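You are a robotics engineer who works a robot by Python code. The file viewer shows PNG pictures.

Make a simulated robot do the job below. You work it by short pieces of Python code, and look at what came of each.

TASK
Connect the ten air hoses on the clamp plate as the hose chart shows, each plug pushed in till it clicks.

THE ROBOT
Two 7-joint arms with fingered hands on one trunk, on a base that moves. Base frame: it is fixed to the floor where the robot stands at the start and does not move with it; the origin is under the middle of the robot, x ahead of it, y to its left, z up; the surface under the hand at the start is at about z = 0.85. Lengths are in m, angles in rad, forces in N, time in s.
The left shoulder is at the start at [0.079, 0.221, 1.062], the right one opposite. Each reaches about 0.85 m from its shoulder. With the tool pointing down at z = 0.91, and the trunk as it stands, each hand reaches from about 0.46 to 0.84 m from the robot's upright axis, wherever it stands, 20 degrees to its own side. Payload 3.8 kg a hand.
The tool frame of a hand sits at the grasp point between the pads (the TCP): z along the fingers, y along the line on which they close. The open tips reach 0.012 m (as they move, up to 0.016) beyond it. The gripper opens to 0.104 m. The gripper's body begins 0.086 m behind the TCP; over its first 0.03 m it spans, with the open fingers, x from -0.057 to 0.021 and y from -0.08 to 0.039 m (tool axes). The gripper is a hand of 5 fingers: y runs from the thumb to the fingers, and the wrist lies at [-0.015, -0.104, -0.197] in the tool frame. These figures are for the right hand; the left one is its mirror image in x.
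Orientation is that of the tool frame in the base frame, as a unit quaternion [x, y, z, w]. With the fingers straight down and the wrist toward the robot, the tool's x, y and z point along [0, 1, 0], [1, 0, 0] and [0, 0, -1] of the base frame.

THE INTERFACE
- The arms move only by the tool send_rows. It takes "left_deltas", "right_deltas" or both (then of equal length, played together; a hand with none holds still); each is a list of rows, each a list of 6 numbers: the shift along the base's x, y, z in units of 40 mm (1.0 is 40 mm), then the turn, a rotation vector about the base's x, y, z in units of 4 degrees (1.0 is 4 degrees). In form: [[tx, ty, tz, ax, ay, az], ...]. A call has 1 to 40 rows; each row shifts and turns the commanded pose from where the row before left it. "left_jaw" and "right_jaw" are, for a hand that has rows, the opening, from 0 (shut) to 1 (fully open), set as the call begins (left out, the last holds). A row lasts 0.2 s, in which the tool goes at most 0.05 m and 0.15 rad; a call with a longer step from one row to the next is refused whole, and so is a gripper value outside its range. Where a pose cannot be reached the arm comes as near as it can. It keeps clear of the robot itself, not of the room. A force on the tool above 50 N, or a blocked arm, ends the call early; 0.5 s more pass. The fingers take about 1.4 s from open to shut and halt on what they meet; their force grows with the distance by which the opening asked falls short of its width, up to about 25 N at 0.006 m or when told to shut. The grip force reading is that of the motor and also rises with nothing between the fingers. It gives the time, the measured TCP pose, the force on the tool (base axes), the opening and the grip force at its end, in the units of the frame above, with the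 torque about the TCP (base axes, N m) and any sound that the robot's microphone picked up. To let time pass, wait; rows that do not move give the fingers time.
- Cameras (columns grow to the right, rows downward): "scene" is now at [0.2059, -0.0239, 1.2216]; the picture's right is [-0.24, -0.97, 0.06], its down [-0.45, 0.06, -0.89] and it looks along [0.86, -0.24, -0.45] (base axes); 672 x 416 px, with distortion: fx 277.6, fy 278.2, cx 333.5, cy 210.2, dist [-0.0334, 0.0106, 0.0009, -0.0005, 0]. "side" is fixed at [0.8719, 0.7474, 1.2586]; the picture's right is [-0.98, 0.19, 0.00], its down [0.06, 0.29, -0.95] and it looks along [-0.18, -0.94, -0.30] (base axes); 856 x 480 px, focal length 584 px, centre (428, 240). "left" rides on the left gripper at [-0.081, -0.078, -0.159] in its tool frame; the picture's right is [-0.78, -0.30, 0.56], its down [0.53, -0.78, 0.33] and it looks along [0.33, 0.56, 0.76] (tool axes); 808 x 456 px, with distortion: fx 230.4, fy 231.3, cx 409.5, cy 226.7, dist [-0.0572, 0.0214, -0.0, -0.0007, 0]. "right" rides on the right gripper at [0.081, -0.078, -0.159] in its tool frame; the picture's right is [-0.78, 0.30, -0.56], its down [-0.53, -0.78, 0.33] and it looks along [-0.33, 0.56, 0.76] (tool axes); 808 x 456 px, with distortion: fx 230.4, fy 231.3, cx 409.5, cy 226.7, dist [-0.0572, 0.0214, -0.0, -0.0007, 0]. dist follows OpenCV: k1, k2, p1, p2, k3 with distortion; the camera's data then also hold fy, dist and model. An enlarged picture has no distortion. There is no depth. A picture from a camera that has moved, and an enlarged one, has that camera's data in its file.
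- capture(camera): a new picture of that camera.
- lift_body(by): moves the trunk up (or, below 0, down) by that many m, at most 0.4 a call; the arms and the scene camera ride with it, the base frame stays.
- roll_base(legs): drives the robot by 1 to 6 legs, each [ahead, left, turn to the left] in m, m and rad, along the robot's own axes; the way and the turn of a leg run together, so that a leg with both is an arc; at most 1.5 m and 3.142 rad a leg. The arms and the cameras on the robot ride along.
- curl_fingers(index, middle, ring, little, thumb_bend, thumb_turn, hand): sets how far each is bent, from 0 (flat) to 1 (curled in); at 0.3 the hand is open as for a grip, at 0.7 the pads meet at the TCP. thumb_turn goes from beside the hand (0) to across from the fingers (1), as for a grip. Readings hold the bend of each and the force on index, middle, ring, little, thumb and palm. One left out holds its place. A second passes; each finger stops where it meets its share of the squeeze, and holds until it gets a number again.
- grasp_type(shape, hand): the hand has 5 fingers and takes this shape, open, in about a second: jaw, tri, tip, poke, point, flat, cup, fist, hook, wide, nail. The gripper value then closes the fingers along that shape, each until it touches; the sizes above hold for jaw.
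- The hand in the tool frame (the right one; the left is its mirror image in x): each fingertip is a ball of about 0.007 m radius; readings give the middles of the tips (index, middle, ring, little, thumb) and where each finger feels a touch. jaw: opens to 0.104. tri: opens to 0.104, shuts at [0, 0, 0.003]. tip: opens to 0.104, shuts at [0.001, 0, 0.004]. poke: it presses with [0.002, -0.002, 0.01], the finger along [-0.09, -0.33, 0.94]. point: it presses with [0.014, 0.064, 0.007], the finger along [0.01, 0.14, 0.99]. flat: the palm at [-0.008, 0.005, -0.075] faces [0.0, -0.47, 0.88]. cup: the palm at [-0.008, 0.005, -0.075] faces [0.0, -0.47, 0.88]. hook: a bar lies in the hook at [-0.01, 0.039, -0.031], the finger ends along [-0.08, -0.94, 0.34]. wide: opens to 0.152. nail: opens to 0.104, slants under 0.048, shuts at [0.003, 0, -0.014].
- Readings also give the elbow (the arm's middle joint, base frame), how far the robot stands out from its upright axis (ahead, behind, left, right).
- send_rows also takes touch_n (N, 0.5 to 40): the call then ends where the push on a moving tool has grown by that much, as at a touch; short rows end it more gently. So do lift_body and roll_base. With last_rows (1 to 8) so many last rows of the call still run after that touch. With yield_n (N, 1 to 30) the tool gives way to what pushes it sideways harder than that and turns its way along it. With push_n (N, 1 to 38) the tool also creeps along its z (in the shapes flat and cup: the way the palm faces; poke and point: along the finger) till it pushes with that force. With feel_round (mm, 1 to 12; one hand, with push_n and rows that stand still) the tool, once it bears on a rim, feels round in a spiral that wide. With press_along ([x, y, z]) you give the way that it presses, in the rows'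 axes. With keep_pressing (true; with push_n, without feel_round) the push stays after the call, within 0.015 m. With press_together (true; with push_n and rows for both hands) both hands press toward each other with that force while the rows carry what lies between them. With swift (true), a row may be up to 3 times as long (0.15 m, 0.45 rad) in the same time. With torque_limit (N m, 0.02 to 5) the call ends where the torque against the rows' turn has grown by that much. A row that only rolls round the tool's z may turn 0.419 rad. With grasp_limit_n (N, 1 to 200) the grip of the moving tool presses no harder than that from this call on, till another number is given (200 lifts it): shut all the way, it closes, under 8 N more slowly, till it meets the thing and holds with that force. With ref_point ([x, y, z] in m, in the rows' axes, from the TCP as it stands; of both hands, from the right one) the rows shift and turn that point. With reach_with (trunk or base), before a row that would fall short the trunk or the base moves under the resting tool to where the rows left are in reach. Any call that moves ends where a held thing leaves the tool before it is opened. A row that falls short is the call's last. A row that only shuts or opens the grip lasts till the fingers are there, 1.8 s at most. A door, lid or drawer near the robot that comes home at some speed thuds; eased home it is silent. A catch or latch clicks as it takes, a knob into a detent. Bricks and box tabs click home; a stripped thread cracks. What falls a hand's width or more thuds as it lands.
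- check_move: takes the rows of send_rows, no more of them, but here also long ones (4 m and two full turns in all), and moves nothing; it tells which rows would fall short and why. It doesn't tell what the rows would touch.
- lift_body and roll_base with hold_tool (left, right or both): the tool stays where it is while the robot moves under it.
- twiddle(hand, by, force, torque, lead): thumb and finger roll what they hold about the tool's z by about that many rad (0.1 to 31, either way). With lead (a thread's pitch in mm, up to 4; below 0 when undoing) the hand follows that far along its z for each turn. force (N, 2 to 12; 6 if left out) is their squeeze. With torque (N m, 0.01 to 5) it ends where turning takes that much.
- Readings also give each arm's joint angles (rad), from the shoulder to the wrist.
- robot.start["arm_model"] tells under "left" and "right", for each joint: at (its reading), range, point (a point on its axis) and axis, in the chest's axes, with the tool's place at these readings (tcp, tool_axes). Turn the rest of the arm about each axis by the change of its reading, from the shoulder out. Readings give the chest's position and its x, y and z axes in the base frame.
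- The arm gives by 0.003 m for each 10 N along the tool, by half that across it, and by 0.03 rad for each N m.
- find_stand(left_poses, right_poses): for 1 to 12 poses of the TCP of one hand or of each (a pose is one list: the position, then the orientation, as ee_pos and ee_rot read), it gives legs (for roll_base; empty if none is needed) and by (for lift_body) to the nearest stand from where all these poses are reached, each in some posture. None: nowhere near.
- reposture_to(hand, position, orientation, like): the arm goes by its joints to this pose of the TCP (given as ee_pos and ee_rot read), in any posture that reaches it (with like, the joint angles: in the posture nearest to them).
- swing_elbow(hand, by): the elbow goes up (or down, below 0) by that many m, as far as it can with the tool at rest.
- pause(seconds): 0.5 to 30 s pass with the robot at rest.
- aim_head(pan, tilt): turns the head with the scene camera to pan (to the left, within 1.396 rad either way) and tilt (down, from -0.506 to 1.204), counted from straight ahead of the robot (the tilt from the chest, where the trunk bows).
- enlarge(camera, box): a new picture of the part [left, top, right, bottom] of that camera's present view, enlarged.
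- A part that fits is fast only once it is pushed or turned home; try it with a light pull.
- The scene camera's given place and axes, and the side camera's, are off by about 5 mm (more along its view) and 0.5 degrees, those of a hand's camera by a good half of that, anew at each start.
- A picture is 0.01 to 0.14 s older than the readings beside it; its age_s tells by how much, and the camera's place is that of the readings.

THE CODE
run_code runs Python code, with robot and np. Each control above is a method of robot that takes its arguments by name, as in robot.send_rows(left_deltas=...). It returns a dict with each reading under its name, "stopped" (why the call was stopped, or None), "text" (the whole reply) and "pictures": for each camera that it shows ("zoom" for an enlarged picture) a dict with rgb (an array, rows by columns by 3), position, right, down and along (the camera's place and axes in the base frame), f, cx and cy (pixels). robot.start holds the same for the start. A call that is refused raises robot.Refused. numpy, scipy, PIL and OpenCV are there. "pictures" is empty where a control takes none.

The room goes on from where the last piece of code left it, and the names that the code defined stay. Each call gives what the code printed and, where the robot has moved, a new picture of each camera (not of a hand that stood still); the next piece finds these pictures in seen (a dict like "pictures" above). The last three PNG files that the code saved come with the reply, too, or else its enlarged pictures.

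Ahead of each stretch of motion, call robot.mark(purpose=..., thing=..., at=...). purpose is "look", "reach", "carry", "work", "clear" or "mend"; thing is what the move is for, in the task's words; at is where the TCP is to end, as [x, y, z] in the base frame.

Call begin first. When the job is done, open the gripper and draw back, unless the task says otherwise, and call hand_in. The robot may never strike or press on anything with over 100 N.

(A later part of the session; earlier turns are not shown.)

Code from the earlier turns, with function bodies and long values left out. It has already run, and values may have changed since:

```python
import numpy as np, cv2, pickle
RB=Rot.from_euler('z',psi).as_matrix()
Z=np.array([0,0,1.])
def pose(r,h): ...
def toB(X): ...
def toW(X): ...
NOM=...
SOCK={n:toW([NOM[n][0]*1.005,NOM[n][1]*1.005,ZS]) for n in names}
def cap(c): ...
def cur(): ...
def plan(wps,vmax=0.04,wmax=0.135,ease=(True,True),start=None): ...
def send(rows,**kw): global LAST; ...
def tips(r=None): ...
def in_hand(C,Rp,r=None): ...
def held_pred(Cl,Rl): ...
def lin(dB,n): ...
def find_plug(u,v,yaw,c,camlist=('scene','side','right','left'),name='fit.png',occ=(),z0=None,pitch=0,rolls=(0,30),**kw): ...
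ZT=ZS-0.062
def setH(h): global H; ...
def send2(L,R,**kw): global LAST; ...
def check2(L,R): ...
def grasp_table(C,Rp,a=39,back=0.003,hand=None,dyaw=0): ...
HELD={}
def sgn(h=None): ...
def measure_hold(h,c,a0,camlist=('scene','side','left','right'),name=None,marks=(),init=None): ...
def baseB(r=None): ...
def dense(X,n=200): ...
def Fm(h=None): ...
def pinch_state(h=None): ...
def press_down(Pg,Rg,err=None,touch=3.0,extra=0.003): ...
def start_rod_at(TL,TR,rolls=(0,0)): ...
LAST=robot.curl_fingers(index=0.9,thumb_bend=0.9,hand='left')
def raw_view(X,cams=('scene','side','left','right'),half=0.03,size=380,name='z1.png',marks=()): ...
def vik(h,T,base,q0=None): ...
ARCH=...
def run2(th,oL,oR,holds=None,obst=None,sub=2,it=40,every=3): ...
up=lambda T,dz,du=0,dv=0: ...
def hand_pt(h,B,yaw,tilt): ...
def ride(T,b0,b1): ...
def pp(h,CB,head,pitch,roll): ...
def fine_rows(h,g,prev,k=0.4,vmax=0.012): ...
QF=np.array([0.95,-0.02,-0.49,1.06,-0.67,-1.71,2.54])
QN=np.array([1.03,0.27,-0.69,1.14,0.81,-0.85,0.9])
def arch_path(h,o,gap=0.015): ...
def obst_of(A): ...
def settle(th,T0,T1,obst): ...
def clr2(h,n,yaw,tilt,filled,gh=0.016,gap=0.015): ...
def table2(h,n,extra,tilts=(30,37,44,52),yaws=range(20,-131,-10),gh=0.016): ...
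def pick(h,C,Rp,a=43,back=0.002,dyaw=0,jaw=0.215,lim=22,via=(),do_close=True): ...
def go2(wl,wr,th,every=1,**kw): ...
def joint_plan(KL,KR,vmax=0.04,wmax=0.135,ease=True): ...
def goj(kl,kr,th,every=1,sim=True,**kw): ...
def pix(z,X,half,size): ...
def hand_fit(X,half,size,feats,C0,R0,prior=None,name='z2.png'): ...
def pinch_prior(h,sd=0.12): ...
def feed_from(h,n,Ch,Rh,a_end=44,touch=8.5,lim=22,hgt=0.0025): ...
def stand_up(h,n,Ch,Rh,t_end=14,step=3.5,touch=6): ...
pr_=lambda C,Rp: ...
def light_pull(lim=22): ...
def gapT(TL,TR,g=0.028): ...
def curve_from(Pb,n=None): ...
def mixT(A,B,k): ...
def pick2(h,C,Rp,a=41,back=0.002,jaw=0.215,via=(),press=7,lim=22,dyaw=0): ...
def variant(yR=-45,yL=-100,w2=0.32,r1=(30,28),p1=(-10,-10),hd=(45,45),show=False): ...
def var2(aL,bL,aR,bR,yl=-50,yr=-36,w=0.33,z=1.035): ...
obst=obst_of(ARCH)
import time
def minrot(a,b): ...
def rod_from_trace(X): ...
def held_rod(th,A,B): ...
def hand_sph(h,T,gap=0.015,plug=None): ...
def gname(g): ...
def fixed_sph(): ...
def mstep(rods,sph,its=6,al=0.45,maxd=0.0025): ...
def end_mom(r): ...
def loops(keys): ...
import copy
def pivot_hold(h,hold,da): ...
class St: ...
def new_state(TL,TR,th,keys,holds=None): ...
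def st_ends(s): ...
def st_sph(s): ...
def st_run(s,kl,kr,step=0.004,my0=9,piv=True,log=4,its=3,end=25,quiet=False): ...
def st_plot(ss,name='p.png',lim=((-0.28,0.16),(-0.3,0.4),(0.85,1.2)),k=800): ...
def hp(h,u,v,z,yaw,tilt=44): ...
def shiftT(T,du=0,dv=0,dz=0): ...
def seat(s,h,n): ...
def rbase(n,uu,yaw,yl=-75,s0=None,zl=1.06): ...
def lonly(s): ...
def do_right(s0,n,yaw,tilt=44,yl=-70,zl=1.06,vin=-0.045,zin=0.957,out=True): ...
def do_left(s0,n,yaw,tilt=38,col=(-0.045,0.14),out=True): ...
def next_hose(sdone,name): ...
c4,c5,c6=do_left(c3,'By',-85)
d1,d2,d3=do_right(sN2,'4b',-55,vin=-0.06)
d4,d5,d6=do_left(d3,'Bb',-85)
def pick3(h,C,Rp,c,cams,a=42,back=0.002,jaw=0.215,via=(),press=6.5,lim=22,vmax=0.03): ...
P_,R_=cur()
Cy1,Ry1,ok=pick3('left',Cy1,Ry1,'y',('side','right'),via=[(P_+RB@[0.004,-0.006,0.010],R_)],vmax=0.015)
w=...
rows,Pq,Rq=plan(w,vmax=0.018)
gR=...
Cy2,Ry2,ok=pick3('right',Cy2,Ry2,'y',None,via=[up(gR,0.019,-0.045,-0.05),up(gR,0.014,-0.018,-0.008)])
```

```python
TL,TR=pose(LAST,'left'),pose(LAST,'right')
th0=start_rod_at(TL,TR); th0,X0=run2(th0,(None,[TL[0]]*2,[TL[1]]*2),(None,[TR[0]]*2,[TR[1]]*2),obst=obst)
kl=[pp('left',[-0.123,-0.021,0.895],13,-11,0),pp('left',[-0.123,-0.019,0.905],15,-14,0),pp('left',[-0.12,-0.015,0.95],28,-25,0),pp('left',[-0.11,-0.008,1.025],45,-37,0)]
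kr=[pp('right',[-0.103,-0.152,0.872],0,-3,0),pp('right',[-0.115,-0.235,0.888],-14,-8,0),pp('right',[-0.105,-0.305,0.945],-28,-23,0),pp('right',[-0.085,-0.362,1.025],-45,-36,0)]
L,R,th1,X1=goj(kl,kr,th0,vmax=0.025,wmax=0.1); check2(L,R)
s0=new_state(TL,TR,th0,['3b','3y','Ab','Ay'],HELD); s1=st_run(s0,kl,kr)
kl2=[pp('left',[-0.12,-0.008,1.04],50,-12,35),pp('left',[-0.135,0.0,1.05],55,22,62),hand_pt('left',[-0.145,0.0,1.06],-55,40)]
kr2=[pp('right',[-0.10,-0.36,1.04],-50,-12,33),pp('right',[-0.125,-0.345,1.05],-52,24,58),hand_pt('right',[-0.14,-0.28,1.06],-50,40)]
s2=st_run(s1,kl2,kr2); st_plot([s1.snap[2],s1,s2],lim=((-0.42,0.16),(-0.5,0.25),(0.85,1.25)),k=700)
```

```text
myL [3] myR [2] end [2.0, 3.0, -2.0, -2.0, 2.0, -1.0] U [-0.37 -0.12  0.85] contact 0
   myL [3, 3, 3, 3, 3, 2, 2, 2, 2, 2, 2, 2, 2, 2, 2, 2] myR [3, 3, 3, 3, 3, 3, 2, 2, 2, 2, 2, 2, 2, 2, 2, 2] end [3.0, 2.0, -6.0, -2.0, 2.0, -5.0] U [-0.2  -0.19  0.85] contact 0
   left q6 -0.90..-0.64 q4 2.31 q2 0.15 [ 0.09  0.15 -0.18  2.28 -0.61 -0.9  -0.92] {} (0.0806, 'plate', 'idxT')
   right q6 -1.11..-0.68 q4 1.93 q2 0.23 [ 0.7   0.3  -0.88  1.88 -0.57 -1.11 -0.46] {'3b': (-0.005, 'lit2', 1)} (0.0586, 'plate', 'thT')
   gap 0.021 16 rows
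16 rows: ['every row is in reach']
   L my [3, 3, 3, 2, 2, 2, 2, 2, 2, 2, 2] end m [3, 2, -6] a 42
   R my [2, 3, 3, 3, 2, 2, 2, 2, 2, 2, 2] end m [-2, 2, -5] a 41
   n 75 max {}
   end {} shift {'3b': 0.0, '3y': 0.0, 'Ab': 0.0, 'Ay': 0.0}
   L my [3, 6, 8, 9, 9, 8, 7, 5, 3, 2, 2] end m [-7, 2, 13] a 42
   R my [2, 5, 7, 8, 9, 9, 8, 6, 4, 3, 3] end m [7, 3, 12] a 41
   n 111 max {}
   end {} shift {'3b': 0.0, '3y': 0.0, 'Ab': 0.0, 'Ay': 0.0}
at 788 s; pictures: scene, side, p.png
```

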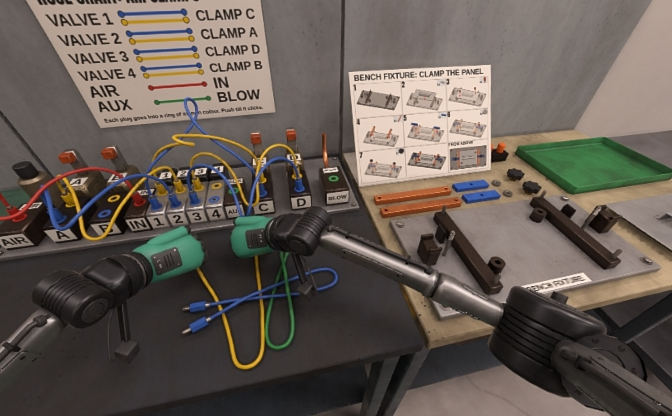

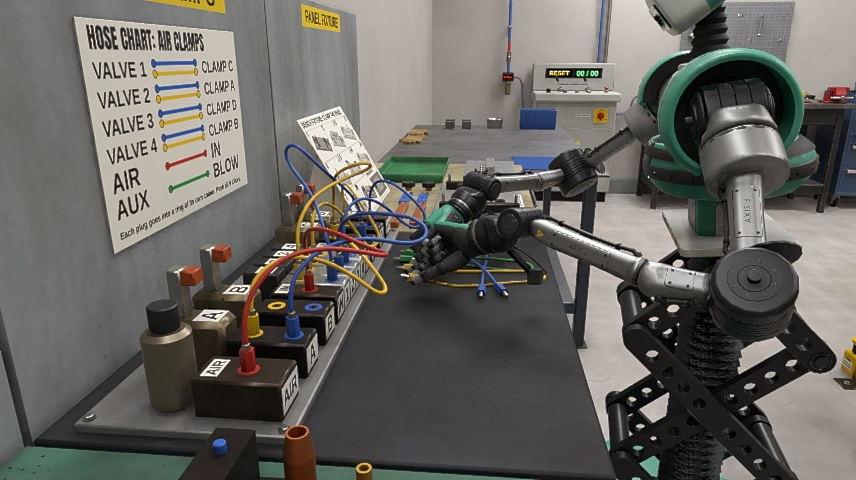

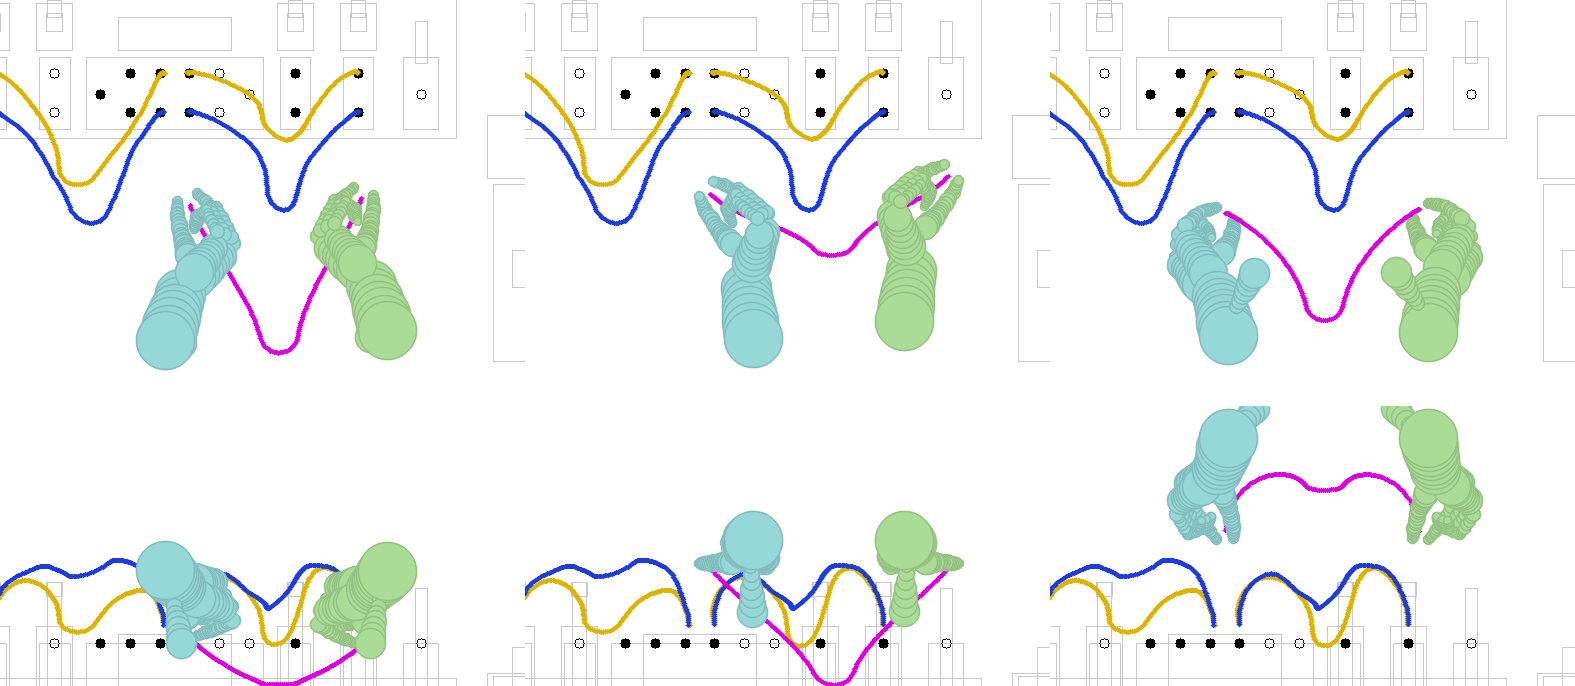

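```python
robot.mark(purpose='carry',thing='yellow air hose for valve 4 to clamp B',at=[float(x) for x in kr[-1][0]])
send2(L+[[0]*6],R+[[0]*6],left_jaw=0.0,right_jaw=0.0,grasp_limit_n=22); pinch_state('left'); pinch_state('right')
raw_view(toW([-0.22,-0.17,0.86]),cams=('scene','side'),half=0.15,size=640)
```

```text
t 792.1 stop: None []
   L [-0.1116 -0.0103  1.0259] F [-0.6  0.1  0. ] gap 0.0097 ff [10.0, 0.0, 0.1, 0.1, 9.8, 0.0] q [ 0.11  0.22 -0.21  2.28 -0.61 -0.95 -0.84] elb [-0.57  0.06  0.89]
   R [-0.0881 -0.3595  1.0215] F [0.7 0.5 0.3] gap 0.0058 ff [10.2, 0.1, 0.1, 0.0, 10.1, 0.0] q [ 0.69  0.3  -0.87  1.88 -0.57 -1.1  -0.46] elb [-0.51 -0.52  0.94]
   left pinch: tips dx -0.0017 dy 0.0244 dz 0.0013 force 10.0 9.8
   right pinch: tips dx -0.0012 dy 0.0247 dz 0.0018 force 10.2 10.1
at 793 s; pictures: scene, right, left, side, z1.png
```

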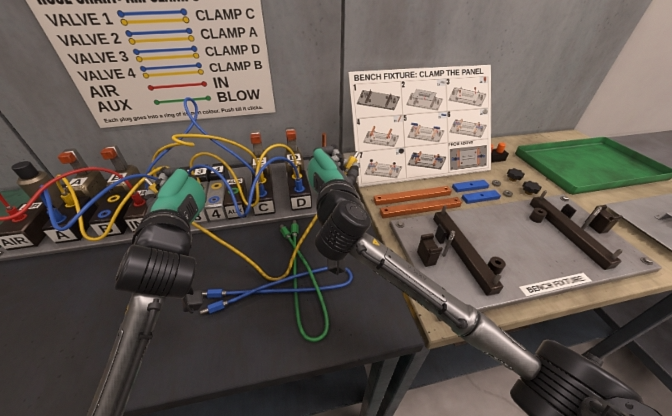

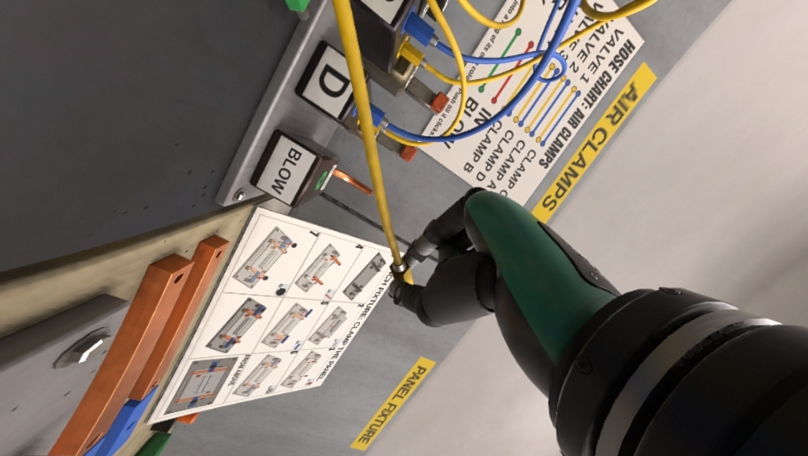

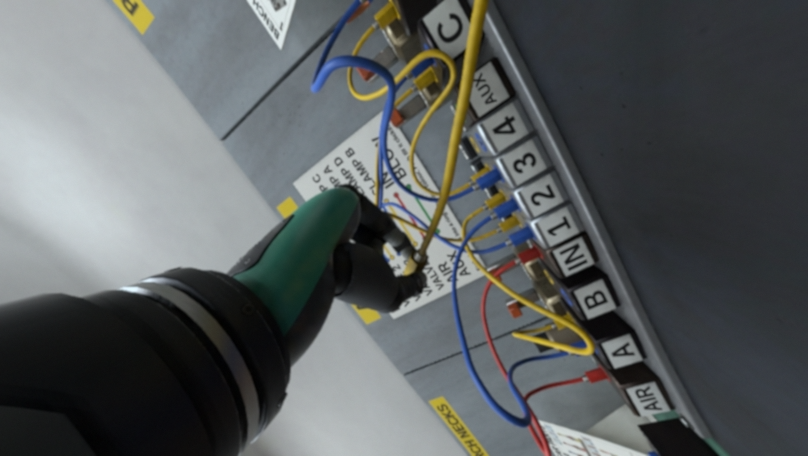

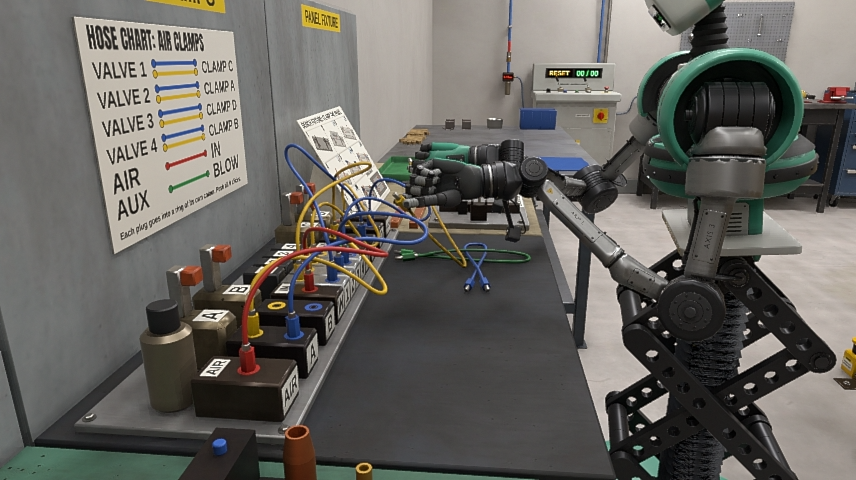

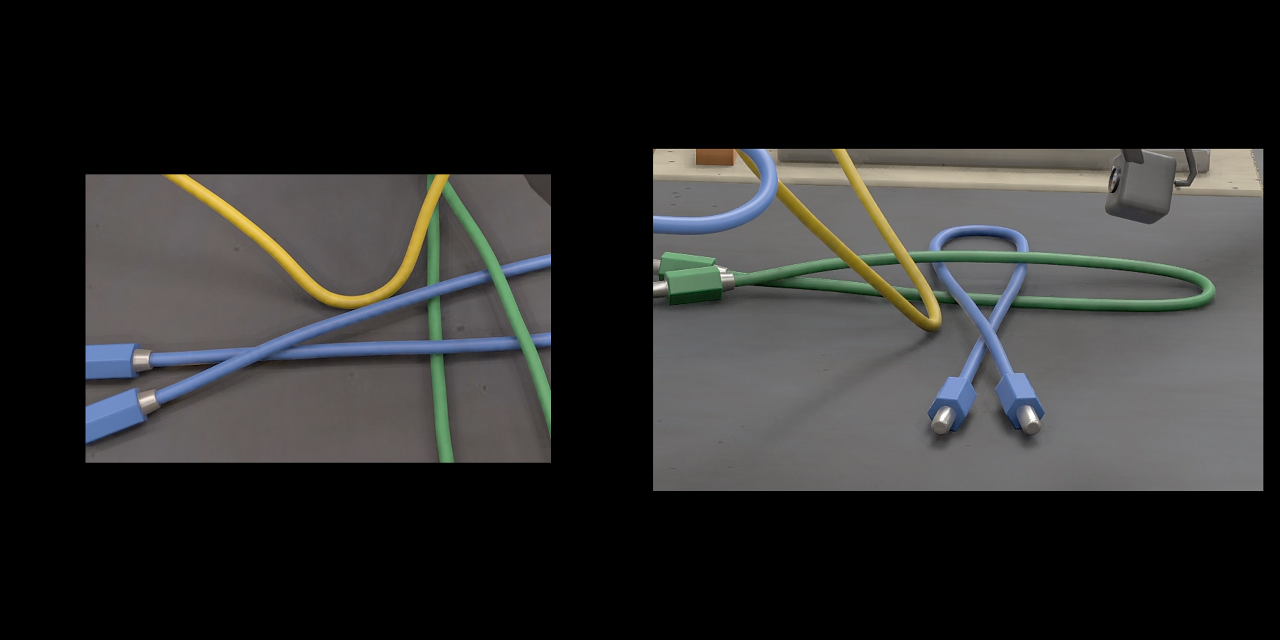

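```python
setH('left'); ChL,RhL=measure_hold('left','y',42,camlist=('scene','side','left'),init=held_pred(*HELD['left']))
setH('right'); ChR,RhR=measure_hold('right','y',42,camlist=('scene','side','right'),init=held_pred(*HELD['right']))
print(QF,QN)
for base in ((-0.68,0.05,0),(-0.66,0.05,0),(-0.70,0.05,0),(-0.68,0.08,0),(-0.68,0.02,0)):
    o=[]
    for h,T in (('right',hp('right',0.055,-0.063,0.93,-75,44)),('right',hp('right',-0.14,-0.045,0.96,-75,44)),('right',hp('right',-0.14,-0.045,0.96,-55,44)),('left',hp('left',0.055,0.172,0.93,-85,38)),('left',hp('left',-0.05,0.14,1.06,-85,38)),('left',hp('left',-0.14,0.2,1.07,-60,40))):
        q,err,mg,el=vik(h,T,base,np.array([0.6,0.1,-0.3,1.8,-0.4,-1.6,1.8])); o.append('%s q4 %.2f q6 %.2f e%.3f el%s'%(h[0],q[3],q[5],err,el.round(2)))
    print(base); print('   '+'\n   '.join(o))
```

```text
held: Cl [-0.0019  0.0025  0.0034] a -49.9 side -3.0 axisB [0.4648 0.5402 0.7016] tipB [-0.0945  0.0054  1.0433] grip at 0.0018 [22, 56, 39] [-0.   0.3 -0.2  0.1 -0.3  0. ] 0.6
held: Cl [ 0.0028 -0.0004  0.0074] a 43.4 side -4.4 axisB [ 0.5001 -0.6112  0.6135] tipB [-0.0694 -0.382   1.0351] grip at -0.0015 [46, 18, 38] [-0.5  0.2 -0.1 -0.2 -0.3  0.4] 0.57
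[ 0.95 -0.02 -0.49  1.06 -0.67 -1.71  2.54] [ 1.03  0.27 -0.69  1.14  0.81 -0.85  0.9 ]
(-0.68, 0.05, 0)
   r q4 1.12 q6 -1.38 e0.000 el[-0.4  -0.16  1.  ]
   r q4 2.02 q6 -1.74 e0.000 el[-0.53 -0.14  0.9 ]
   r q4 2.16 q6 -1.57 e0.000 el[-0.53 -0.22  0.9 ]
   l q4 0.85 q6 -1.52 e0.000 el[-0.38  0.24  1.05]
   l q4 1.47 q6 -1.99 e0.000 el[-0.39  0.23  1.02]
   l q4 2.19 q6 -1.95 e0.000 el[-0.45  0.32  0.95]
(-0.66, 0.05, 0)
   r q4 1.25 q6 -1.44 e0.000 el[-0.39 -0.17  0.99]
   r q4 2.09 q6 -1.74 e0.000 el[-0.52 -0.14  0.9 ]
   r q4 2.23 q6 -1.59 e0.000 el[-0.53 -0.21  0.9 ]
   l q4 1.01 q6 -1.59 e0.000 el[-0.37  0.25  1.02]
   l q4 1.57 q6 -2.01 e0.002 el[-0.39  0.21  1.  ]
   l q4 2.26 q6 -1.99 e0.000 el[-0.44  0.31  0.94]
(-0.7, 0.05, 0)
   r q4 0.98 q6 -1.32 e0.000 el[-0.4  -0.16  1.02]
   r q4 1.95 q6 -1.72 e0.000 el[-0.53 -0.15  0.91]
   r q4 2.09 q6 -1.55 e0.000 el[-0.54 -0.22  0.91]
   l q4 0.63 q6 -1.42 e0.000 el[-0.39  0.22  1.08]
   l q4 1.38 q6 -1.96 e0.000 el[-0.4   0.23  1.03]
   l q4 2.11 q6 -1.92 e0.000 el[-0.46  0.33  0.96]
(-0.68, 0.08, 0)
   r q4 1.18 q6 -1.36 e0.000 el[-0.4  -0.15  1.  ]
   r q4 2.07 q6 -1.71 e0.000 el[-0.53 -0.13  0.9 ]
   r q4 2.20 q6 -1.54 e0.000 el[-0.54 -0.21  0.91]
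   l q4 0.73 q6 -1.51 e0.000 el[-0.37  0.25  1.06]
   l q4 1.40 q6 -2.01 e0.002 el[-0.39  0.24  1.03]
   l q4 2.15 q6 -1.97 e0.000 el[-0.45  0.33  0.95]
(-0.68, 0.02, 0)
   r q4 1.05 q6 -1.40 e0.000 el[-0.39 -0.18  1.02]
   r q4 1.96 q6 -1.76 e0.000 el[-0.52 -0.16  0.91]
   r q4 2.11 q6 -1.60 e0.000 el[-0.52 -0.23  0.91]
   l q4 0.94 q6 -1.51 e0.000 el[-0.38  0.23  1.03]
   l q4 1.54 q6 -1.97 e0.000 el[-0.4   0.21  1.01]
   l q4 2.21 q6 -1.93 e0.000 el[-0.46  0.32  0.95]
at 793 s; pictures: left.png, right.png
```

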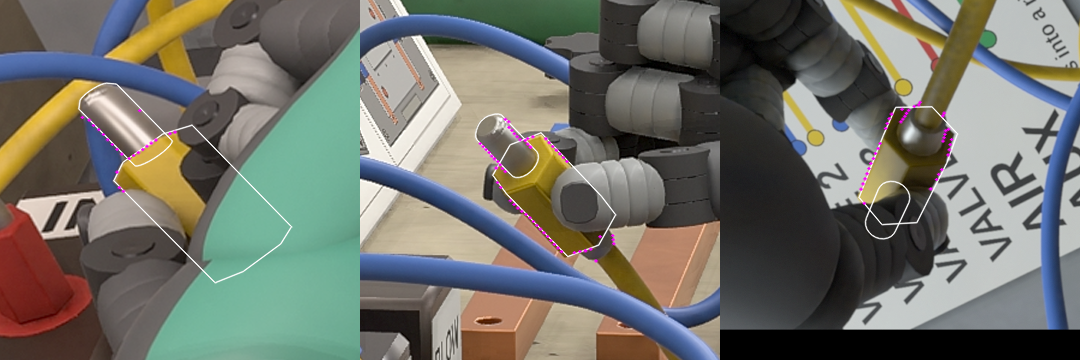

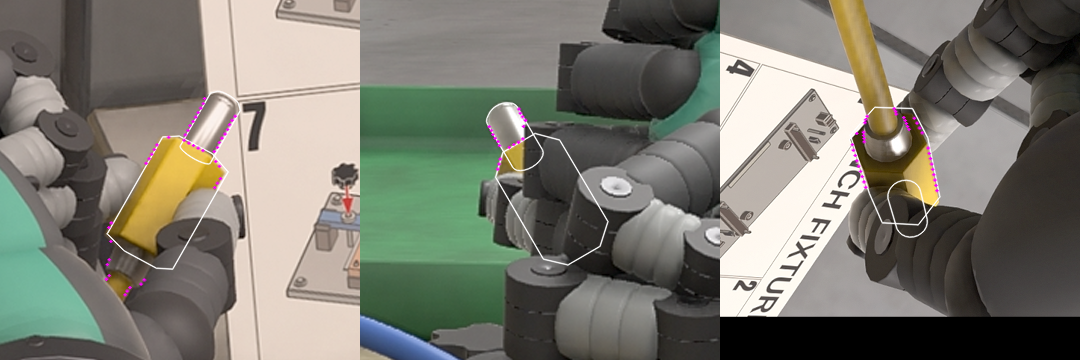

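```python
HP={'left':pivot_hold('left',HELD['left'],6),'right':pivot_hold('right',HELD['right'],6)}
s=copy.deepcopy(s2); s.rods={'new':s.rods['new']}; s.hold=dict(HP)
for h in s.T: s.T[h]=shiftT(s.T[h],0,0.26)
s.rods['new']['A'],s.rods['new']['B']=st_ends(s)
sS=st_run(s,[hp('left',-0.145,0.25,1.075,-55,42)],[hp('right',-0.14,-0.02,1.075,-50,42)]); sS.rods.update(loops(list(ARCH)))
def R_in(s0,yaw,tilt,lw,vin=-0.045,step=0.003,n='4y'):
    uu=NOM[n][0]; print(' R',yaw,tilt,lw,vin)
    kr=[hp('right',-0.135,vin+0.01,1.0,(yaw-50)/2,tilt),hp('right',-0.10,vin,0.957,yaw,tilt),hp('right',-0.03,(vin-0.063)/2,0.95,yaw,tilt),hp('right',uu,-0.063,0.949,yaw,tilt)]
    kl=[s0.T['left'],hp('left',-0.12,0.21,1.07,-65,44),hp('left',(lw[0]-0.12)/2,(lw[1]+0.21)/2,lw[2],lw[3],44),hp('left',*lw,44)] if s0.fix['left'] is None else []
    return st_run(s0,kl,kr,step=step)
t0=time.time(); rr={}
for yaw,tilt,lw,vin in ((-85,44,(-0.03,0.18,1.065,-80),-0.05),(-72,44,(-0.03,0.18,1.065,-80),-0.045),(-60,44,(-0.03,0.17,1.065,-80),-0.04),(-72,47,(-0.03,0.18,1.065,-80),-0.06),(-45,44,(-0.03,0.17,1.065,-80),-0.035),(-92,44,(-0.03,0.2,1.065,-80),-0.055)):
    rr[yaw,tilt]=R_in(sS,yaw,tilt,lw,vin); print('      gap',gapT(rr[yaw,tilt].T['left'],rr[yaw,tilt].T['right'],0.015))
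print(time.time()-t0); st_plot(list(rr.values()),lim=((-0.2,0.14),(-0.3,0.26),(0.88,1.2)),k=1000)
```

```text
L my [2, 1, 1, 1, 1, 1, 1, 1, 1, 1, 1, 1, 1] end m [-3, 1, 13] a 56
   R my [4, 3, 3, 2, 2, 2, 2, 2, 2, 2, 2, 2, 2] end m [4, 2, 12] a 49
   n 5 max {}
   end {} shift {}
 R -85 44 (-0.03, 0.18, 1.065, -80) -0.05
   L my [1, 3, 4, 5, 4, 3, 2, 1, 1, 1, 2] end m [-7, 2, 19] a 56
   R my [2, 1, 0, -1, -3, -5, -5, -5, -8, -12, -11] end m [8, -9, 8] a 33
   n 101 max {'new-Rwrist': (92, 106), '3b-Ridx': (271, 96), 'new-3b': (344, 100), '3b-Rth': (238, 98), '3y-Ridx': (87, 105), 'new-Rth': (154, 100), '3b-RpalmI': (178, 106)}
   end {'new-3b': 197, '1y-1y': 38, '3b-Rth': 181, '3b-RpalmI': 170, 'new-Rwrist': 78, '3y-Ridx': 67, 'new-Rth': 59} shift {'1b': 0.0, '1y': 0.0, 'Ay': 0.0, 'Ab': 0.0, 'IN': 0.0, '3y': 0.01, '3b': 0.11}
      gap (0.064, 'wristT', 'wristE')
 R -72 44 (-0.03, 0.18, 1.065, -80) -0.045
   L my [1, 3, 4, 5, 4, 3, 2, 2, 4, 5, 6] end m [0, 6, 12] a 56
   R my [2, 1, 0, -1, -2, -3, -3, -3, -6, -11, -9] end m [5, -9, 8] a 36
   n 98 max {'1y-1y': (47, 96), 'new-Rwrist': (114, 105), '3b-Ridx': (393, 102), 'new-3b': (279, 85), '3y-Ridx': (162, 97), '1b-3b': (68, 101)}
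   end {'new-3b': 204, '1b-3b': 35, '1y-1y': 42, 'new-1y': 19, '3y-Ridx': 131, '3b-Ridx': 349, 'new-Rwrist': 114, '1b-Ridx': 36, 'new-Rcam': 10} shift {'1b': 0.01, '1y': 0.02, 'Ay': 0.0, 'Ab': 0.0, 'IN': 0.0, '3y': 0.02, '3b': 0.1}
      gap (0.09, 'wrist0', 'wristE')
 R -60 44 (-0.03, 0.17, 1.065, -80) -0.04
   L my [1, 2, 4, 4, 4, 3, 2, 2, 2, 2, 2] end m [-6, 2, 19] a 56
   R my [2, 1, 1, 0, -1, -2, -2, -2, -5, -11, -10] end m [6, -10, 10] a 36
   n 98 max {'1y-1y': (41, 91), '1b-1y': (58, 96), '3b-Ridx': (407, 99), 'new-3b': (227, 101), '3y-Ridx': (209, 101), '3b-Rmid': (49, 86), '3y-3b': (51, 100), '1b-Ridx': (159, 95), '1b-RpalmI': (84, 100)}
   end {'new-3b': 172, '1b-1y': 28, '1y-1y': 26, '3b-Ridx': 392, '3y-Ridx': 204, '1b-RpalmI': 80, '1b-Ridx': 66} shift {'1b': 0.01, '1y': 0.01, 'Ay': 0.0, 'Ab': 0.0, 'IN': 0.0, '3y': 0.03, '3b': 0.13}
      gap (0.11, 'wrist0', 'wristE')
 R -72 47 (-0.03, 0.18, 1.065, -80) -0.06
   L my [1, 3, 4, 5, 5, 3, 2, 1, 2, 2, 1] end m [-7, 1, 19] a 56
   R my [2, 2, 1, 1, -1, -2, -3, -3, -4, -11, -10] end m [7, -9, 9] a 35
   n 100 max {'3b-Ridx': (455, 104), 'new-3b': (219, 96), '3y-Ridx': (152, 107), '1b-3b': (73, 102)}
   end {'new-3b': 120, '1y-1y': 33, '1b-3b': 61, '3b-Ridx': 448, '3y-Ridx': 152, 'new-Rwrist': 27} shift {'1b': 0.0, '1y': 0.0, 'Ay': 0.0, 'Ab': 0.0, 'IN': 0.0, '3y': 0.02, '3b': 0.09}
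      gap (0.095, 'wrist0', 'wristE')
 R -45 44 (-0.03, 0.17, 1.065, -80) -0.035
   L my [1, 2, 4, 4, 4, 3, 3, 2, 3, 2, 2] end m [-6, 2, 18] a 56
   R my [2, 2, 2, 1, 0, 0, -1, -1, -1, -8, -10] end m [6, -9, 11] a 42
   n 98 max {'1b-1y': (173, 95), '3b-Rmid': (139, 97), '3b-Ridx': (411, 84), 'new-3b': (306, 97), '3y-3b': (106, 101), '3y-Rmid': (156, 99), '1b-Ridx': (354, 95), '3y-Ridx': (118, 96), '3b-RpalmL': (42, 100), '1b-RpalmI': (269, 102)}
   end {'new-3b': 214, '1b-1y': 117, '1y-1y': 13, '1b-3y': 14, '3y-3b': 23, '3b-Ridx': 265, '1b-RpalmI': 238, '1b-Ridx': 159, '3y-Rmid': 152, '3y-Ridx': 45, '3b-Rmid': 94, '3b-RpalmL': 30} shift {'1b': 0.04, '1y': 0.02, 'Ay': 0.0, 'Ab': 0.0, 'IN': 0.0, '3y': 0.04, '3b': 0.16}
      gap (0.145, 'wrist0', 'camE')
 R -92 44 (-0.03, 0.2, 1.065, -80) -0.055
   L my [1, 3, 4, 5, 4, 3, 2, 2, 2, 3, 4] end m [-7, 4, 20] a 56
   R my [2, 1, -1, -2, -4, -5, -5, -5, -11, -9, -9] end m [9, -9, 8] a 34
   n 104 max {'new-Rwrist': (139, 106), 'new-3b': (274, 108), '3b-Ridx': (206, 100), 'new-Ab': (53, 109), '3b-Rth': (393, 97), '3y-Ridx': (41, 103), 'new-Rth': (134, 111), '3b-RpalmI': (103, 107)}
   end {'new-3b': 265, '1y-1y': 38, 'new-Ab': 49, '3b-Rth': 313, '3b-RpalmI': 82, 'new-Rwrist': 100, 'new-Rth': 134, '3y-Ridx': 40, '3b-Ridx': 16} shift {'1b': 0.0, '1y': 0.0, 'Ay': 0.0, 'Ab': 0.01, 'IN': 0.0, '3y': 0.01, '3b': 0.11}
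      gap (0.069, 'wristT', 'wristE')
39.909841775894165
at 793 s; pictures: p.png
```

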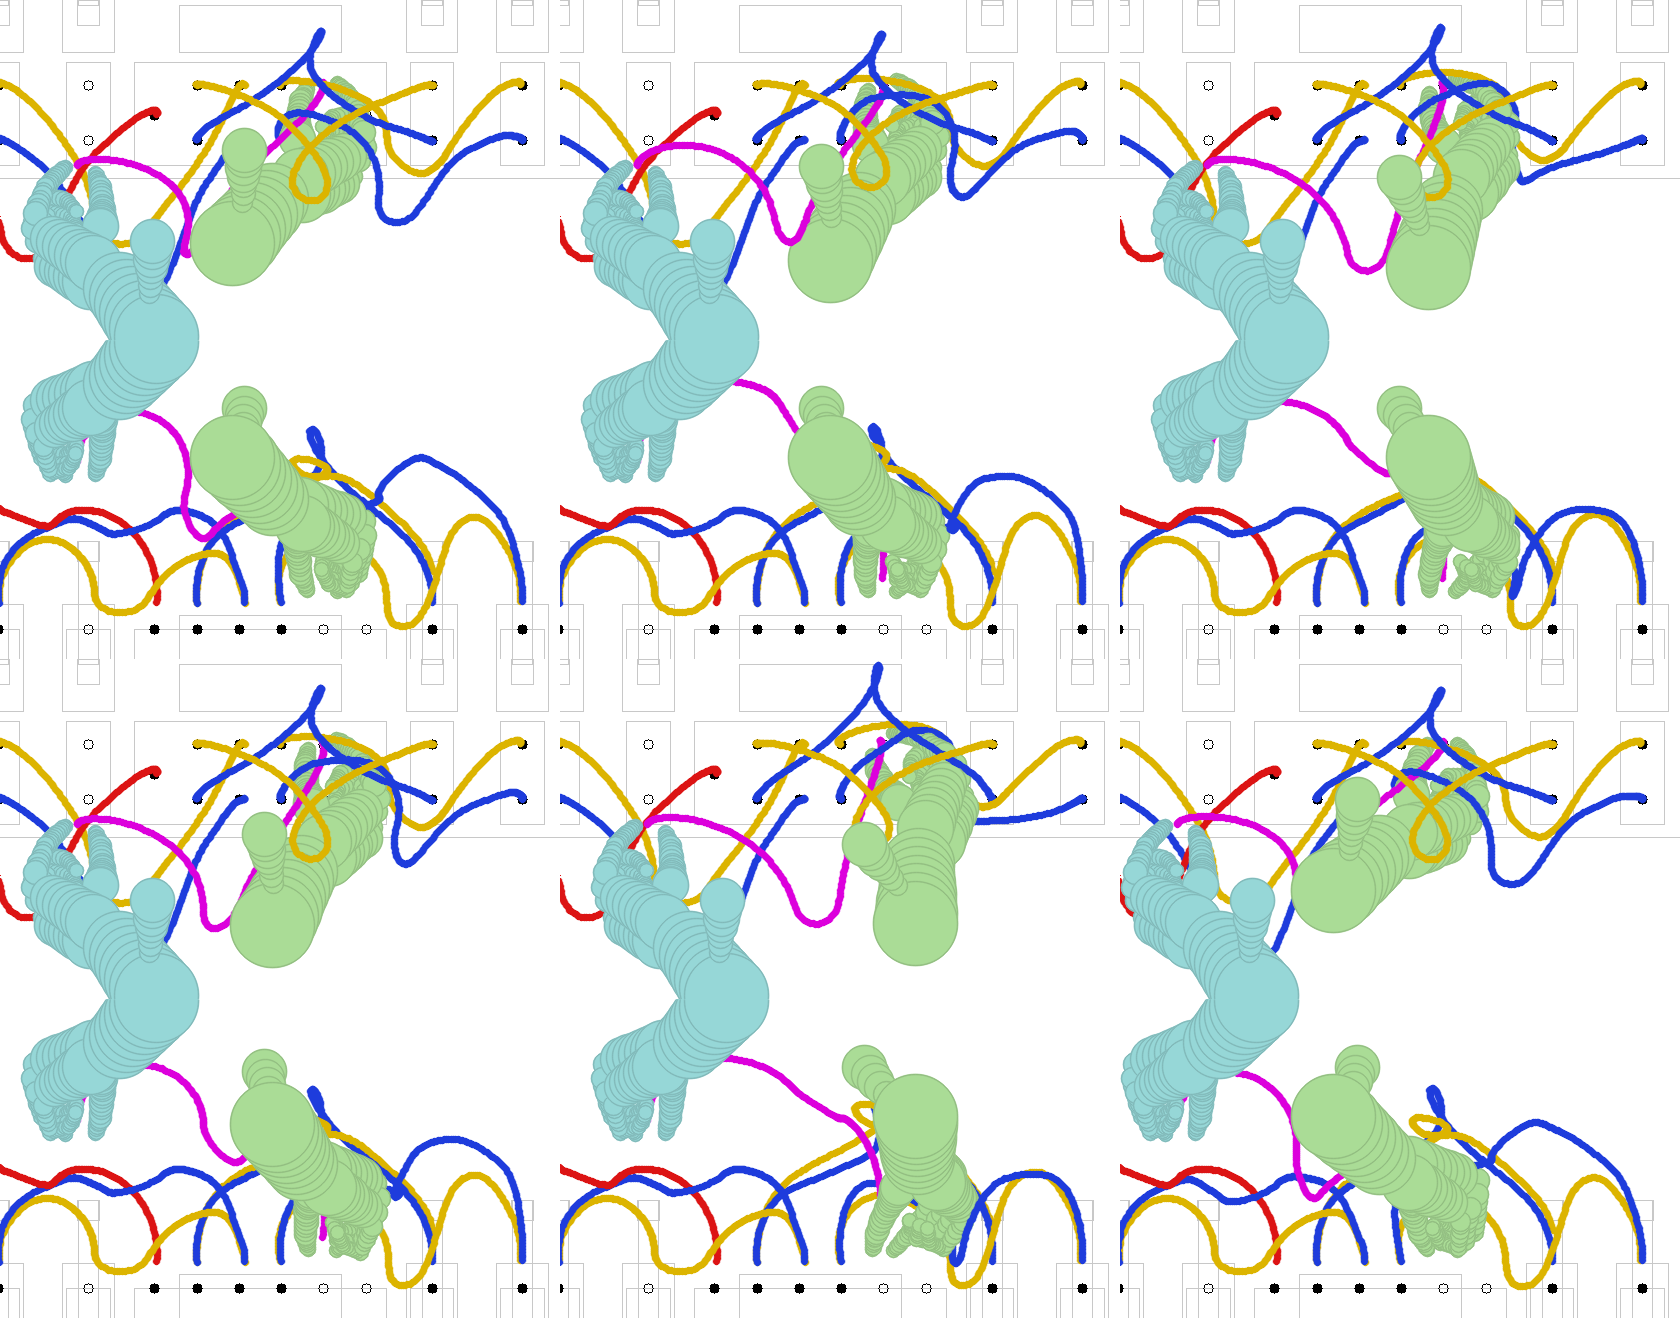

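```python
sc=cap('scene'); sd=cap('side'); b0=baseB(); scB=toB(sc['position']); print(scB,toB(sd['position']),b0)
def scene_pos(base): return ride((sc['position'],np.eye(3)),b0,base)[0]
def cam_of(h,T): 
    s=sgn(h); return T[0]+T[1]@np.array([0.081*s,-0.078,-0.159]),T[1]@np.array([-0.33*s,0.56,0.76]),T[1]@np.array([-0.78,0.30*s,-0.56*s]),T[1]@np.array([-0.53*s,-0.78,0.33])
def occl(s,O,X,own=None,base=None):
    d=X-O; L_=np.linalg.norm(d); d/=L_; best=(9,'')
    def test(P,r,nm):
        nonlocal best
        t=(P-O)@d; ok=(t>0.03)&(t<L_-0.004)
        if ok.any():
            g=(np.linalg.norm(P-O-t[:,None]*d,axis=1)-r)*L_/np.maximum(t,0.03); g=np.where(ok,g,9); i=g.argmin(); best=min(best,(round(float(g[i])*1000),nm if isinstance(nm,str) else gname(nm[i])))
    for h in ('left','right'):
        S=hand_sph(h,s.T[h],s.gap[h]); m=(S[:,4]%20!=8) if h==own else np.ones(len(S),bool); test(S[m,:3],S[m,3],S[m,4])
        if base is not None:
            q,err,mg,el=vik(h,s.T[h],base,np.array([0.6,0.1,-0.3,1.8,-0.4,-1.6,1.8])); W=s.T[h][0]+s.T[h][1]@np.array([-0.015*sgn(h),-0.104,-0.197]); k=np.linspace(0,1,12)[:,None]; test(W*(1-k)+toW(el)*k,0.03,h[0]+'arm')
    F=np.vstack([fixed_sph()]+s.extra); test(F[:,:3],F[:,3],'plug'); test(F[2::3,:3]+Z*0.01,0.005,'plug'); hb=best; best=(9,'')
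    for k,r in s.rods.items(): test(dense(r['X']),0.003,k)
    return hb,best
def vis(s,X,base):
    out={'scene':occl(s,scene_pos(base),X,base=base),'side':occl(s,sd['position'],X)}
    for h in ('left','right'):
        O,al,rt,dn=cam_of(h,s.T[h]); v=X-O; x,y=v@rt/(v@al),v@dn/(v@al); out[h]=occl(s,O,X,own=h) if (v@al>0 and abs(x)<1.7 and abs(y)<0.95) else 'out'
    return out
for k,s in rr.items():
    print(k,vis(s,SOCK['4y']+Z*0.005,(-0.67,0.05,0))); print('      scene at other bases',[occl(s,scene_pos(b),SOCK['4y']+Z*0.005,base=b)[0] for b in ((-0.67,0.0,0),(-0.67,0.10,0),(-0.67,0.15,-5))])
for k,s in (('By',c4),('Bb',d4)): print(k,vis(s,SOCK[k]+Z*0.005,(-0.67,0.05,0)))
print('4b',vis(d1,SOCK['4b']+Z*0.005,(-0.67,0.05,0)))
```

```text
[-0.5423 -0.2312  1.3143] [-0.2413  0.9354  1.2586] [-0.6816 -0.2092 -8.794 ]
(-85, 44) {'scene': ((-36, 'rarm'), (9, '')), 'side': ((4, 'plug'), (-2, 'Ab')), 'left': 'out', 'right': ((-10, 'Rth'), (-3, '3b'))}
      scene at other bases [(-26, 'rarm'), (-34, 'rarm'), (-33, 'rarm')]
(-72, 44) {'scene': ((-17, 'rarm'), (9, '')), 'side': ((4, 'plug'), (-2, 'Ab')), 'left': 'out', 'right': ((-10, 'Rth'), (9, ''))}
      scene at other bases [(-38, 'rarm'), (-7, 'rarm'), (0, 'Rwrist')]
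(-60, 44) {'scene': ((1, 'Rwrist'), (9, '')), 'side': ((4, 'plug'), (-2, 'Ab')), 'left': 'out', 'right': ((-10, 'Rth'), (9, ''))}
      scene at other bases [(-10, 'Rwrist'), (9, ''), (9, '')]
(-72, 47) {'scene': ((-31, 'rarm'), (9, '')), 'side': ((4, 'plug'), (-2, 'Ab')), 'left': 'out', 'right': ((-11, 'Rth'), (6, '3b'))}
      scene at other bases [(-30, 'rarm'), (-19, 'Rwrist'), (-13, 'Rwrist')]
(-45, 44) {'scene': ((9, ''), (9, '')), 'side': ((4, 'plug'), (-2, 'Ab')), 'left': 'out', 'right': ((-10, 'Rth'), (9, ''))}
      scene at other bases [(9, ''), (9, ''), (9, '')]
(-92, 44) {'scene': ((-24, 'rarm'), (9, '')), 'side': ((4, 'plug'), (-2, 'Ab')), 'left': 'out', 'right': ((-10, 'Rth'), (0, '3b'))}
      scene at other bases [(-22, 'rarm'), (-34, 'rarm'), (-43, 'rarm')]
By {'scene': ((-24, 'larm'), (9, '')), 'side': ((9, ''), (9, '')), 'left': ((-11, 'Lth'), (0, 'IN')), 'right': ((9, ''), (5, 'Ab'))}
Bb {'scene': ((-38, 'larm'), (9, '')), 'side': ((9, ''), (9, '')), 'left': ((-11, 'Lth'), (0, 'new')), 'right': ((9, ''), (3, 'Ab'))}
4b {'scene': ((9, ''), (9, '')), 'side': ((2, 'plug'), (7, 'IN')), 'left': 'out', 'right': ((-12, 'Rth'), (9, ''))}
at 793 s; pictures: none, as the robot has not moved
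```

```python
q00=np.array([0.6,0.1,-0.3,1.8,-0.4,-1.6,1.8])
for base in ((-0.675,0.115,-8.8),(-0.67,0.11,-4),(-0.665,0.105,0)):
    o=[]
    for h,T in (('right',hp('right',0.055,-0.063,0.925,-64,45)),('right',hp('right',-0.11,-0.04,0.957,-64,45)),('right',hp('right',-0.22,-0.13,1.0,-64,45)),('left',hp('left',0.055,0.172,0.925,-85,38)),('left',hp('left',-0.045,0.14,1.06,-85,42)),('left',hp('left',-0.03,0.18,1.065,-78,44)),('left',hp('left',-0.12,0.21,1.07,-65,44)),('left',hp('left',-0.07,0.16,1.12,-85,44))):
        q,err,mg,el=vik(h,T,base,q00); o.append('%s q4 %.2f q6 %.2f e%.3f'%(h[0],q[3],q[5],err))
    print(base,' | '.join(o))
sR=R_in(sS,-64,45,(-0.03,0.18,1.065,-78),-0.042); print([vis(sR,SOCK['4y']+Z*0.005,b) for b in ((-0.675,0.115,-8.8),(-0.67,0.11,-4))])
sR1=seat(sR,'right','4y'); yaw,tilt=-64,45
sR2=st_run(sR1,[],[hp('right',0.04,-0.07,0.942,yaw,tilt),hp('right',-0.04,-0.06,0.95,yaw,tilt),hp('right',-0.15,-0.06,0.957,yaw,tilt),hp('right',-0.2,-0.10,0.98,yaw,tilt)],step=0.003)
outs_=[]
for yl,tl,col in ((-85,38,(-0.045,0.14)),(-85,44,(-0.04,0.135)),(-75,40,(-0.04,0.135)),(-95,42,(-0.04,0.145))):
    print(yl,tl,col); kl=[hp('left',col[0],col[1],1.055,yl,44),hp('left',col[0],col[1],1.01,yl,tl),hp('left',col[0]+0.01,col[1]+0.003,0.962,yl,tl),hp('left',0.055,0.172,0.948,yl,tl)]
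    outs_.append(st_run(lonly(sR2),kl,[],step=0.003))
st_plot([sR,sR2]+outs_,lim=((-0.2,0.14),(-0.2,0.36),(0.85,1.2)),k=1000)
```

```text
(-0.675, 0.115, -8.8) r q4 1.14 q6 -1.12 e0.000 | r q4 1.97 q6 -1.52 e0.000 | r q4 2.46 q6 -1.65 e0.000 | l q4 0.97 q6 -1.63 e0.000 | l q4 1.53 q6 -1.99 e0.000 | l q4 1.69 q6 -1.88 e0.000 | l q4 2.20 q6 -1.92 e0.000 | l q4 1.67 q6 -2.01 e0.003
(-0.67, 0.11, -4) r q4 1.28 q6 -1.18 e0.000 | r q4 2.06 q6 -1.55 e0.000 | r q4 2.51 q6 -1.66 e0.018 | l q4 0.86 q6 -1.59 e0.000 | l q4 1.47 q6 -2.00 e0.000 | l q4 1.63 q6 -1.89 e0.000 | l q4 2.15 q6 -1.92 e0.000 | l q4 1.62 q6 -2.01 e0.005
(-0.665, 0.105, 0) r q4 1.40 q6 -1.23 e0.000 | r q4 2.13 q6 -1.57 e0.000 | r q4 2.51 q6 -1.67 e0.071 | l q4 0.76 q6 -1.56 e0.000 | l q4 1.42 q6 -2.00 e0.000 | l q4 1.58 q6 -1.89 e0.000 | l q4 2.12 q6 -1.92 e0.000 | l q4 1.58 q6 -2.01 e0.007
 R -64 45 (-0.03, 0.18, 1.065, -78) -0.042
   L my [1, 2, 4, 5, 4, 3, 3, 2, 3, 3, 3] end m [-6, 3, 19] a 56
   R my [2, 1, 1, 0, -1, -2, -2, -3, -5, -10, -10] end m [6, -9, 10] a 39
   n 98 max {'1b-1y': (43, 96), '3b-Ridx': (476, 98), 'new-3b': (228, 93), '3y-Ridx': (196, 98), '1b-Ridx': (131, 96), '3b-Rmid': (57, 101), '1b-3b': (93, 100)}
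   end {'1b-1y': 26, 'new-3b': 130, '1b-3b': 21, '1y-1y': 30, '3b-Ridx': 382, '3y-Ridx': 142, '1b-Ridx': 44, '3b-Rmid': 21, '1b-RpalmI': 24} shift {'1b': 0.01, '1y': 0.01, 'Ay': 0.0, 'Ab': 0.0, 'IN': 0.0, '3y': 0.03, '3b': 0.11}
[{'scene': ((1, 'Rwrist'), (9, '')), 'side': ((4, 'plug'), (-2, 'Ab')), 'left': 'out', 'right': ((-11, 'Rth'), (9, ''))}, {'scene': ((2, 'Rwrist'), (9, '')), 'side': ((4, 'plug'), (-2, 'Ab')), 'left': 'out', 'right': ((-11, 'Rth'), (9, ''))}]
   L my [4, 3, 3, 2, 2, 2, 2, 2, 2, 2, 4] end m [-6, 5, 18] a 56
   n 95 max {'new-3b': (279, 48), '3b-Ridx': (432, 3), '3y-Ridx': (156, 3), '1b-Ridx': (96, 6), '3b-Rring': (45, 37), '3b-Rmid': (102, 23)}
   end {'1y-1y': 38} shift {'1b': 0.0, '1y': 0.0, 'Ay': 0.0, 'Ab': 0.0, 'IN': 0.0, '3y': 0.0, '3b': 0.0}
-85 38 (-0.045, 0.14)
   L my [5, 4, 3, 2, 1, -1, -2, -3, -7, -11, -10] end m [-8, -9, 14] a 40
   n 80 max {'Ab-Llit': (129, 50), 'Ab-Lring': (60, 55), 'Ay-Lidx': (506, 78), 'IN-Lidx': (175, 62), 'Ay-Lmid': (485, 78), 'Ab-LpalmL': (103, 61), 'new-IN': (129, 73), 'IN-LpalmI': (53, 85), 'new-Lwrist': (69, 81)}
   end {'new-IN': 90, '1y-1y': 38, 'new-Ab': 28, 'Ay-Lidx': 399, 'Ay-Lmid': 459, 'new-Lwrist': 41, 'IN-LpalmI': 52, 'Ab-LpalmL': 25} shift {'1b': 0.0, '1y': 0.0, 'Ay': 0.07, 'Ab': 0.02, 'IN': 0.07, '3y': 0.01, '3b': 0.0}
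-85 44 (-0.04, 0.135)
   L my [4, 4, 3, 2, 1, -1, -2, -3, -7, -11, -11] end m [-8, -9, 15] a 41
   n 80 max {'Ab-Llit': (131, 53), 'Ay-Lidx': (619, 78), 'Ay-Lmid': (492, 78), 'Ab-LpalmL': (111, 59), 'new-IN': (130, 74), 'Ab-Lwrist': (56, 63), 'new-Ab': (42, 79), 'new-Lwrist': (71, 81)}
   end {'new-IN': 86, 'new-Ab': 37, '1y-1y': 38, 'Ay-Lidx': 467, 'Ay-Lmid': 429, 'new-Lwrist': 65, 'IN-LpalmI': 22} shift {'1b': 0.0, '1y': 0.0, 'Ay': 0.07, 'Ab': 0.02, 'IN': 0.05, '3y': 0.0, '3b': 0.0}
-75 40 (-0.04, 0.135)
   L my [5, 5, 5, 4, 3, 1, 0, -2, -4, -11, -11] end m [-7, -8, 14] a 43
   n 79 max {'Ab-Llit': (1095, 79), 'Ab-Lring': (1261, 75), 'IN-Lidx': (482, 76), 'Ay-Lidx': (577, 75), 'Ay-Lmid': (611, 78), 'new-IN': (258, 74), 'IN-LpalmI': (74, 79)}
   end {'new-IN': 61, '1y-1y': 38, 'Ab-Lring': 990, 'Ab-Llit': 811, 'Ay-Lidx': 492, 'Ay-Lmid': 490, 'IN-LpalmI': 65} shift {'1b': 0.0, '1y': 0.0, 'Ay': 0.07, 'Ab': 0.09, 'IN': 0.07, '3y': 0.01, '3b': 0.0}
-95 42 (-0.04, 0.145)
   L my [4, 3, 1, 0, -1, -2, -4, -5, -10, -12, -10] end m [-11, -9, 15] a 37
   n 80 max {'Ab-Llit': (93, 47), 'Ab-Lmid': (90, 55), 'Ay-Lidx': (481, 81), 'Ab-Lring': (64, 53), 'new-Lwrist': (175, 83), 'Ay-Lmid': (454, 81), 'Ab-Lwrist': (53, 62), 'new-IN': (169, 79), 'new-Ab': (89, 78), 'new-Lth': (70, 85)}
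   end {'new-Ab': 80, 'new-IN': 140, '1y-1y': 38, 'Ay-Lmid': 446, 'Ay-Lidx': 477, 'new-Lwrist': 172, 'new-Lth': 39, 'IN-LpalmI': 16} shift {'1b': 0.0, '1y': 0.0, 'Ay': 0.07, 'Ab': 0.03, 'IN': 0.05, '3y': 0.01, '3b': 0.0}
at 793 s; pictures: p.png
```

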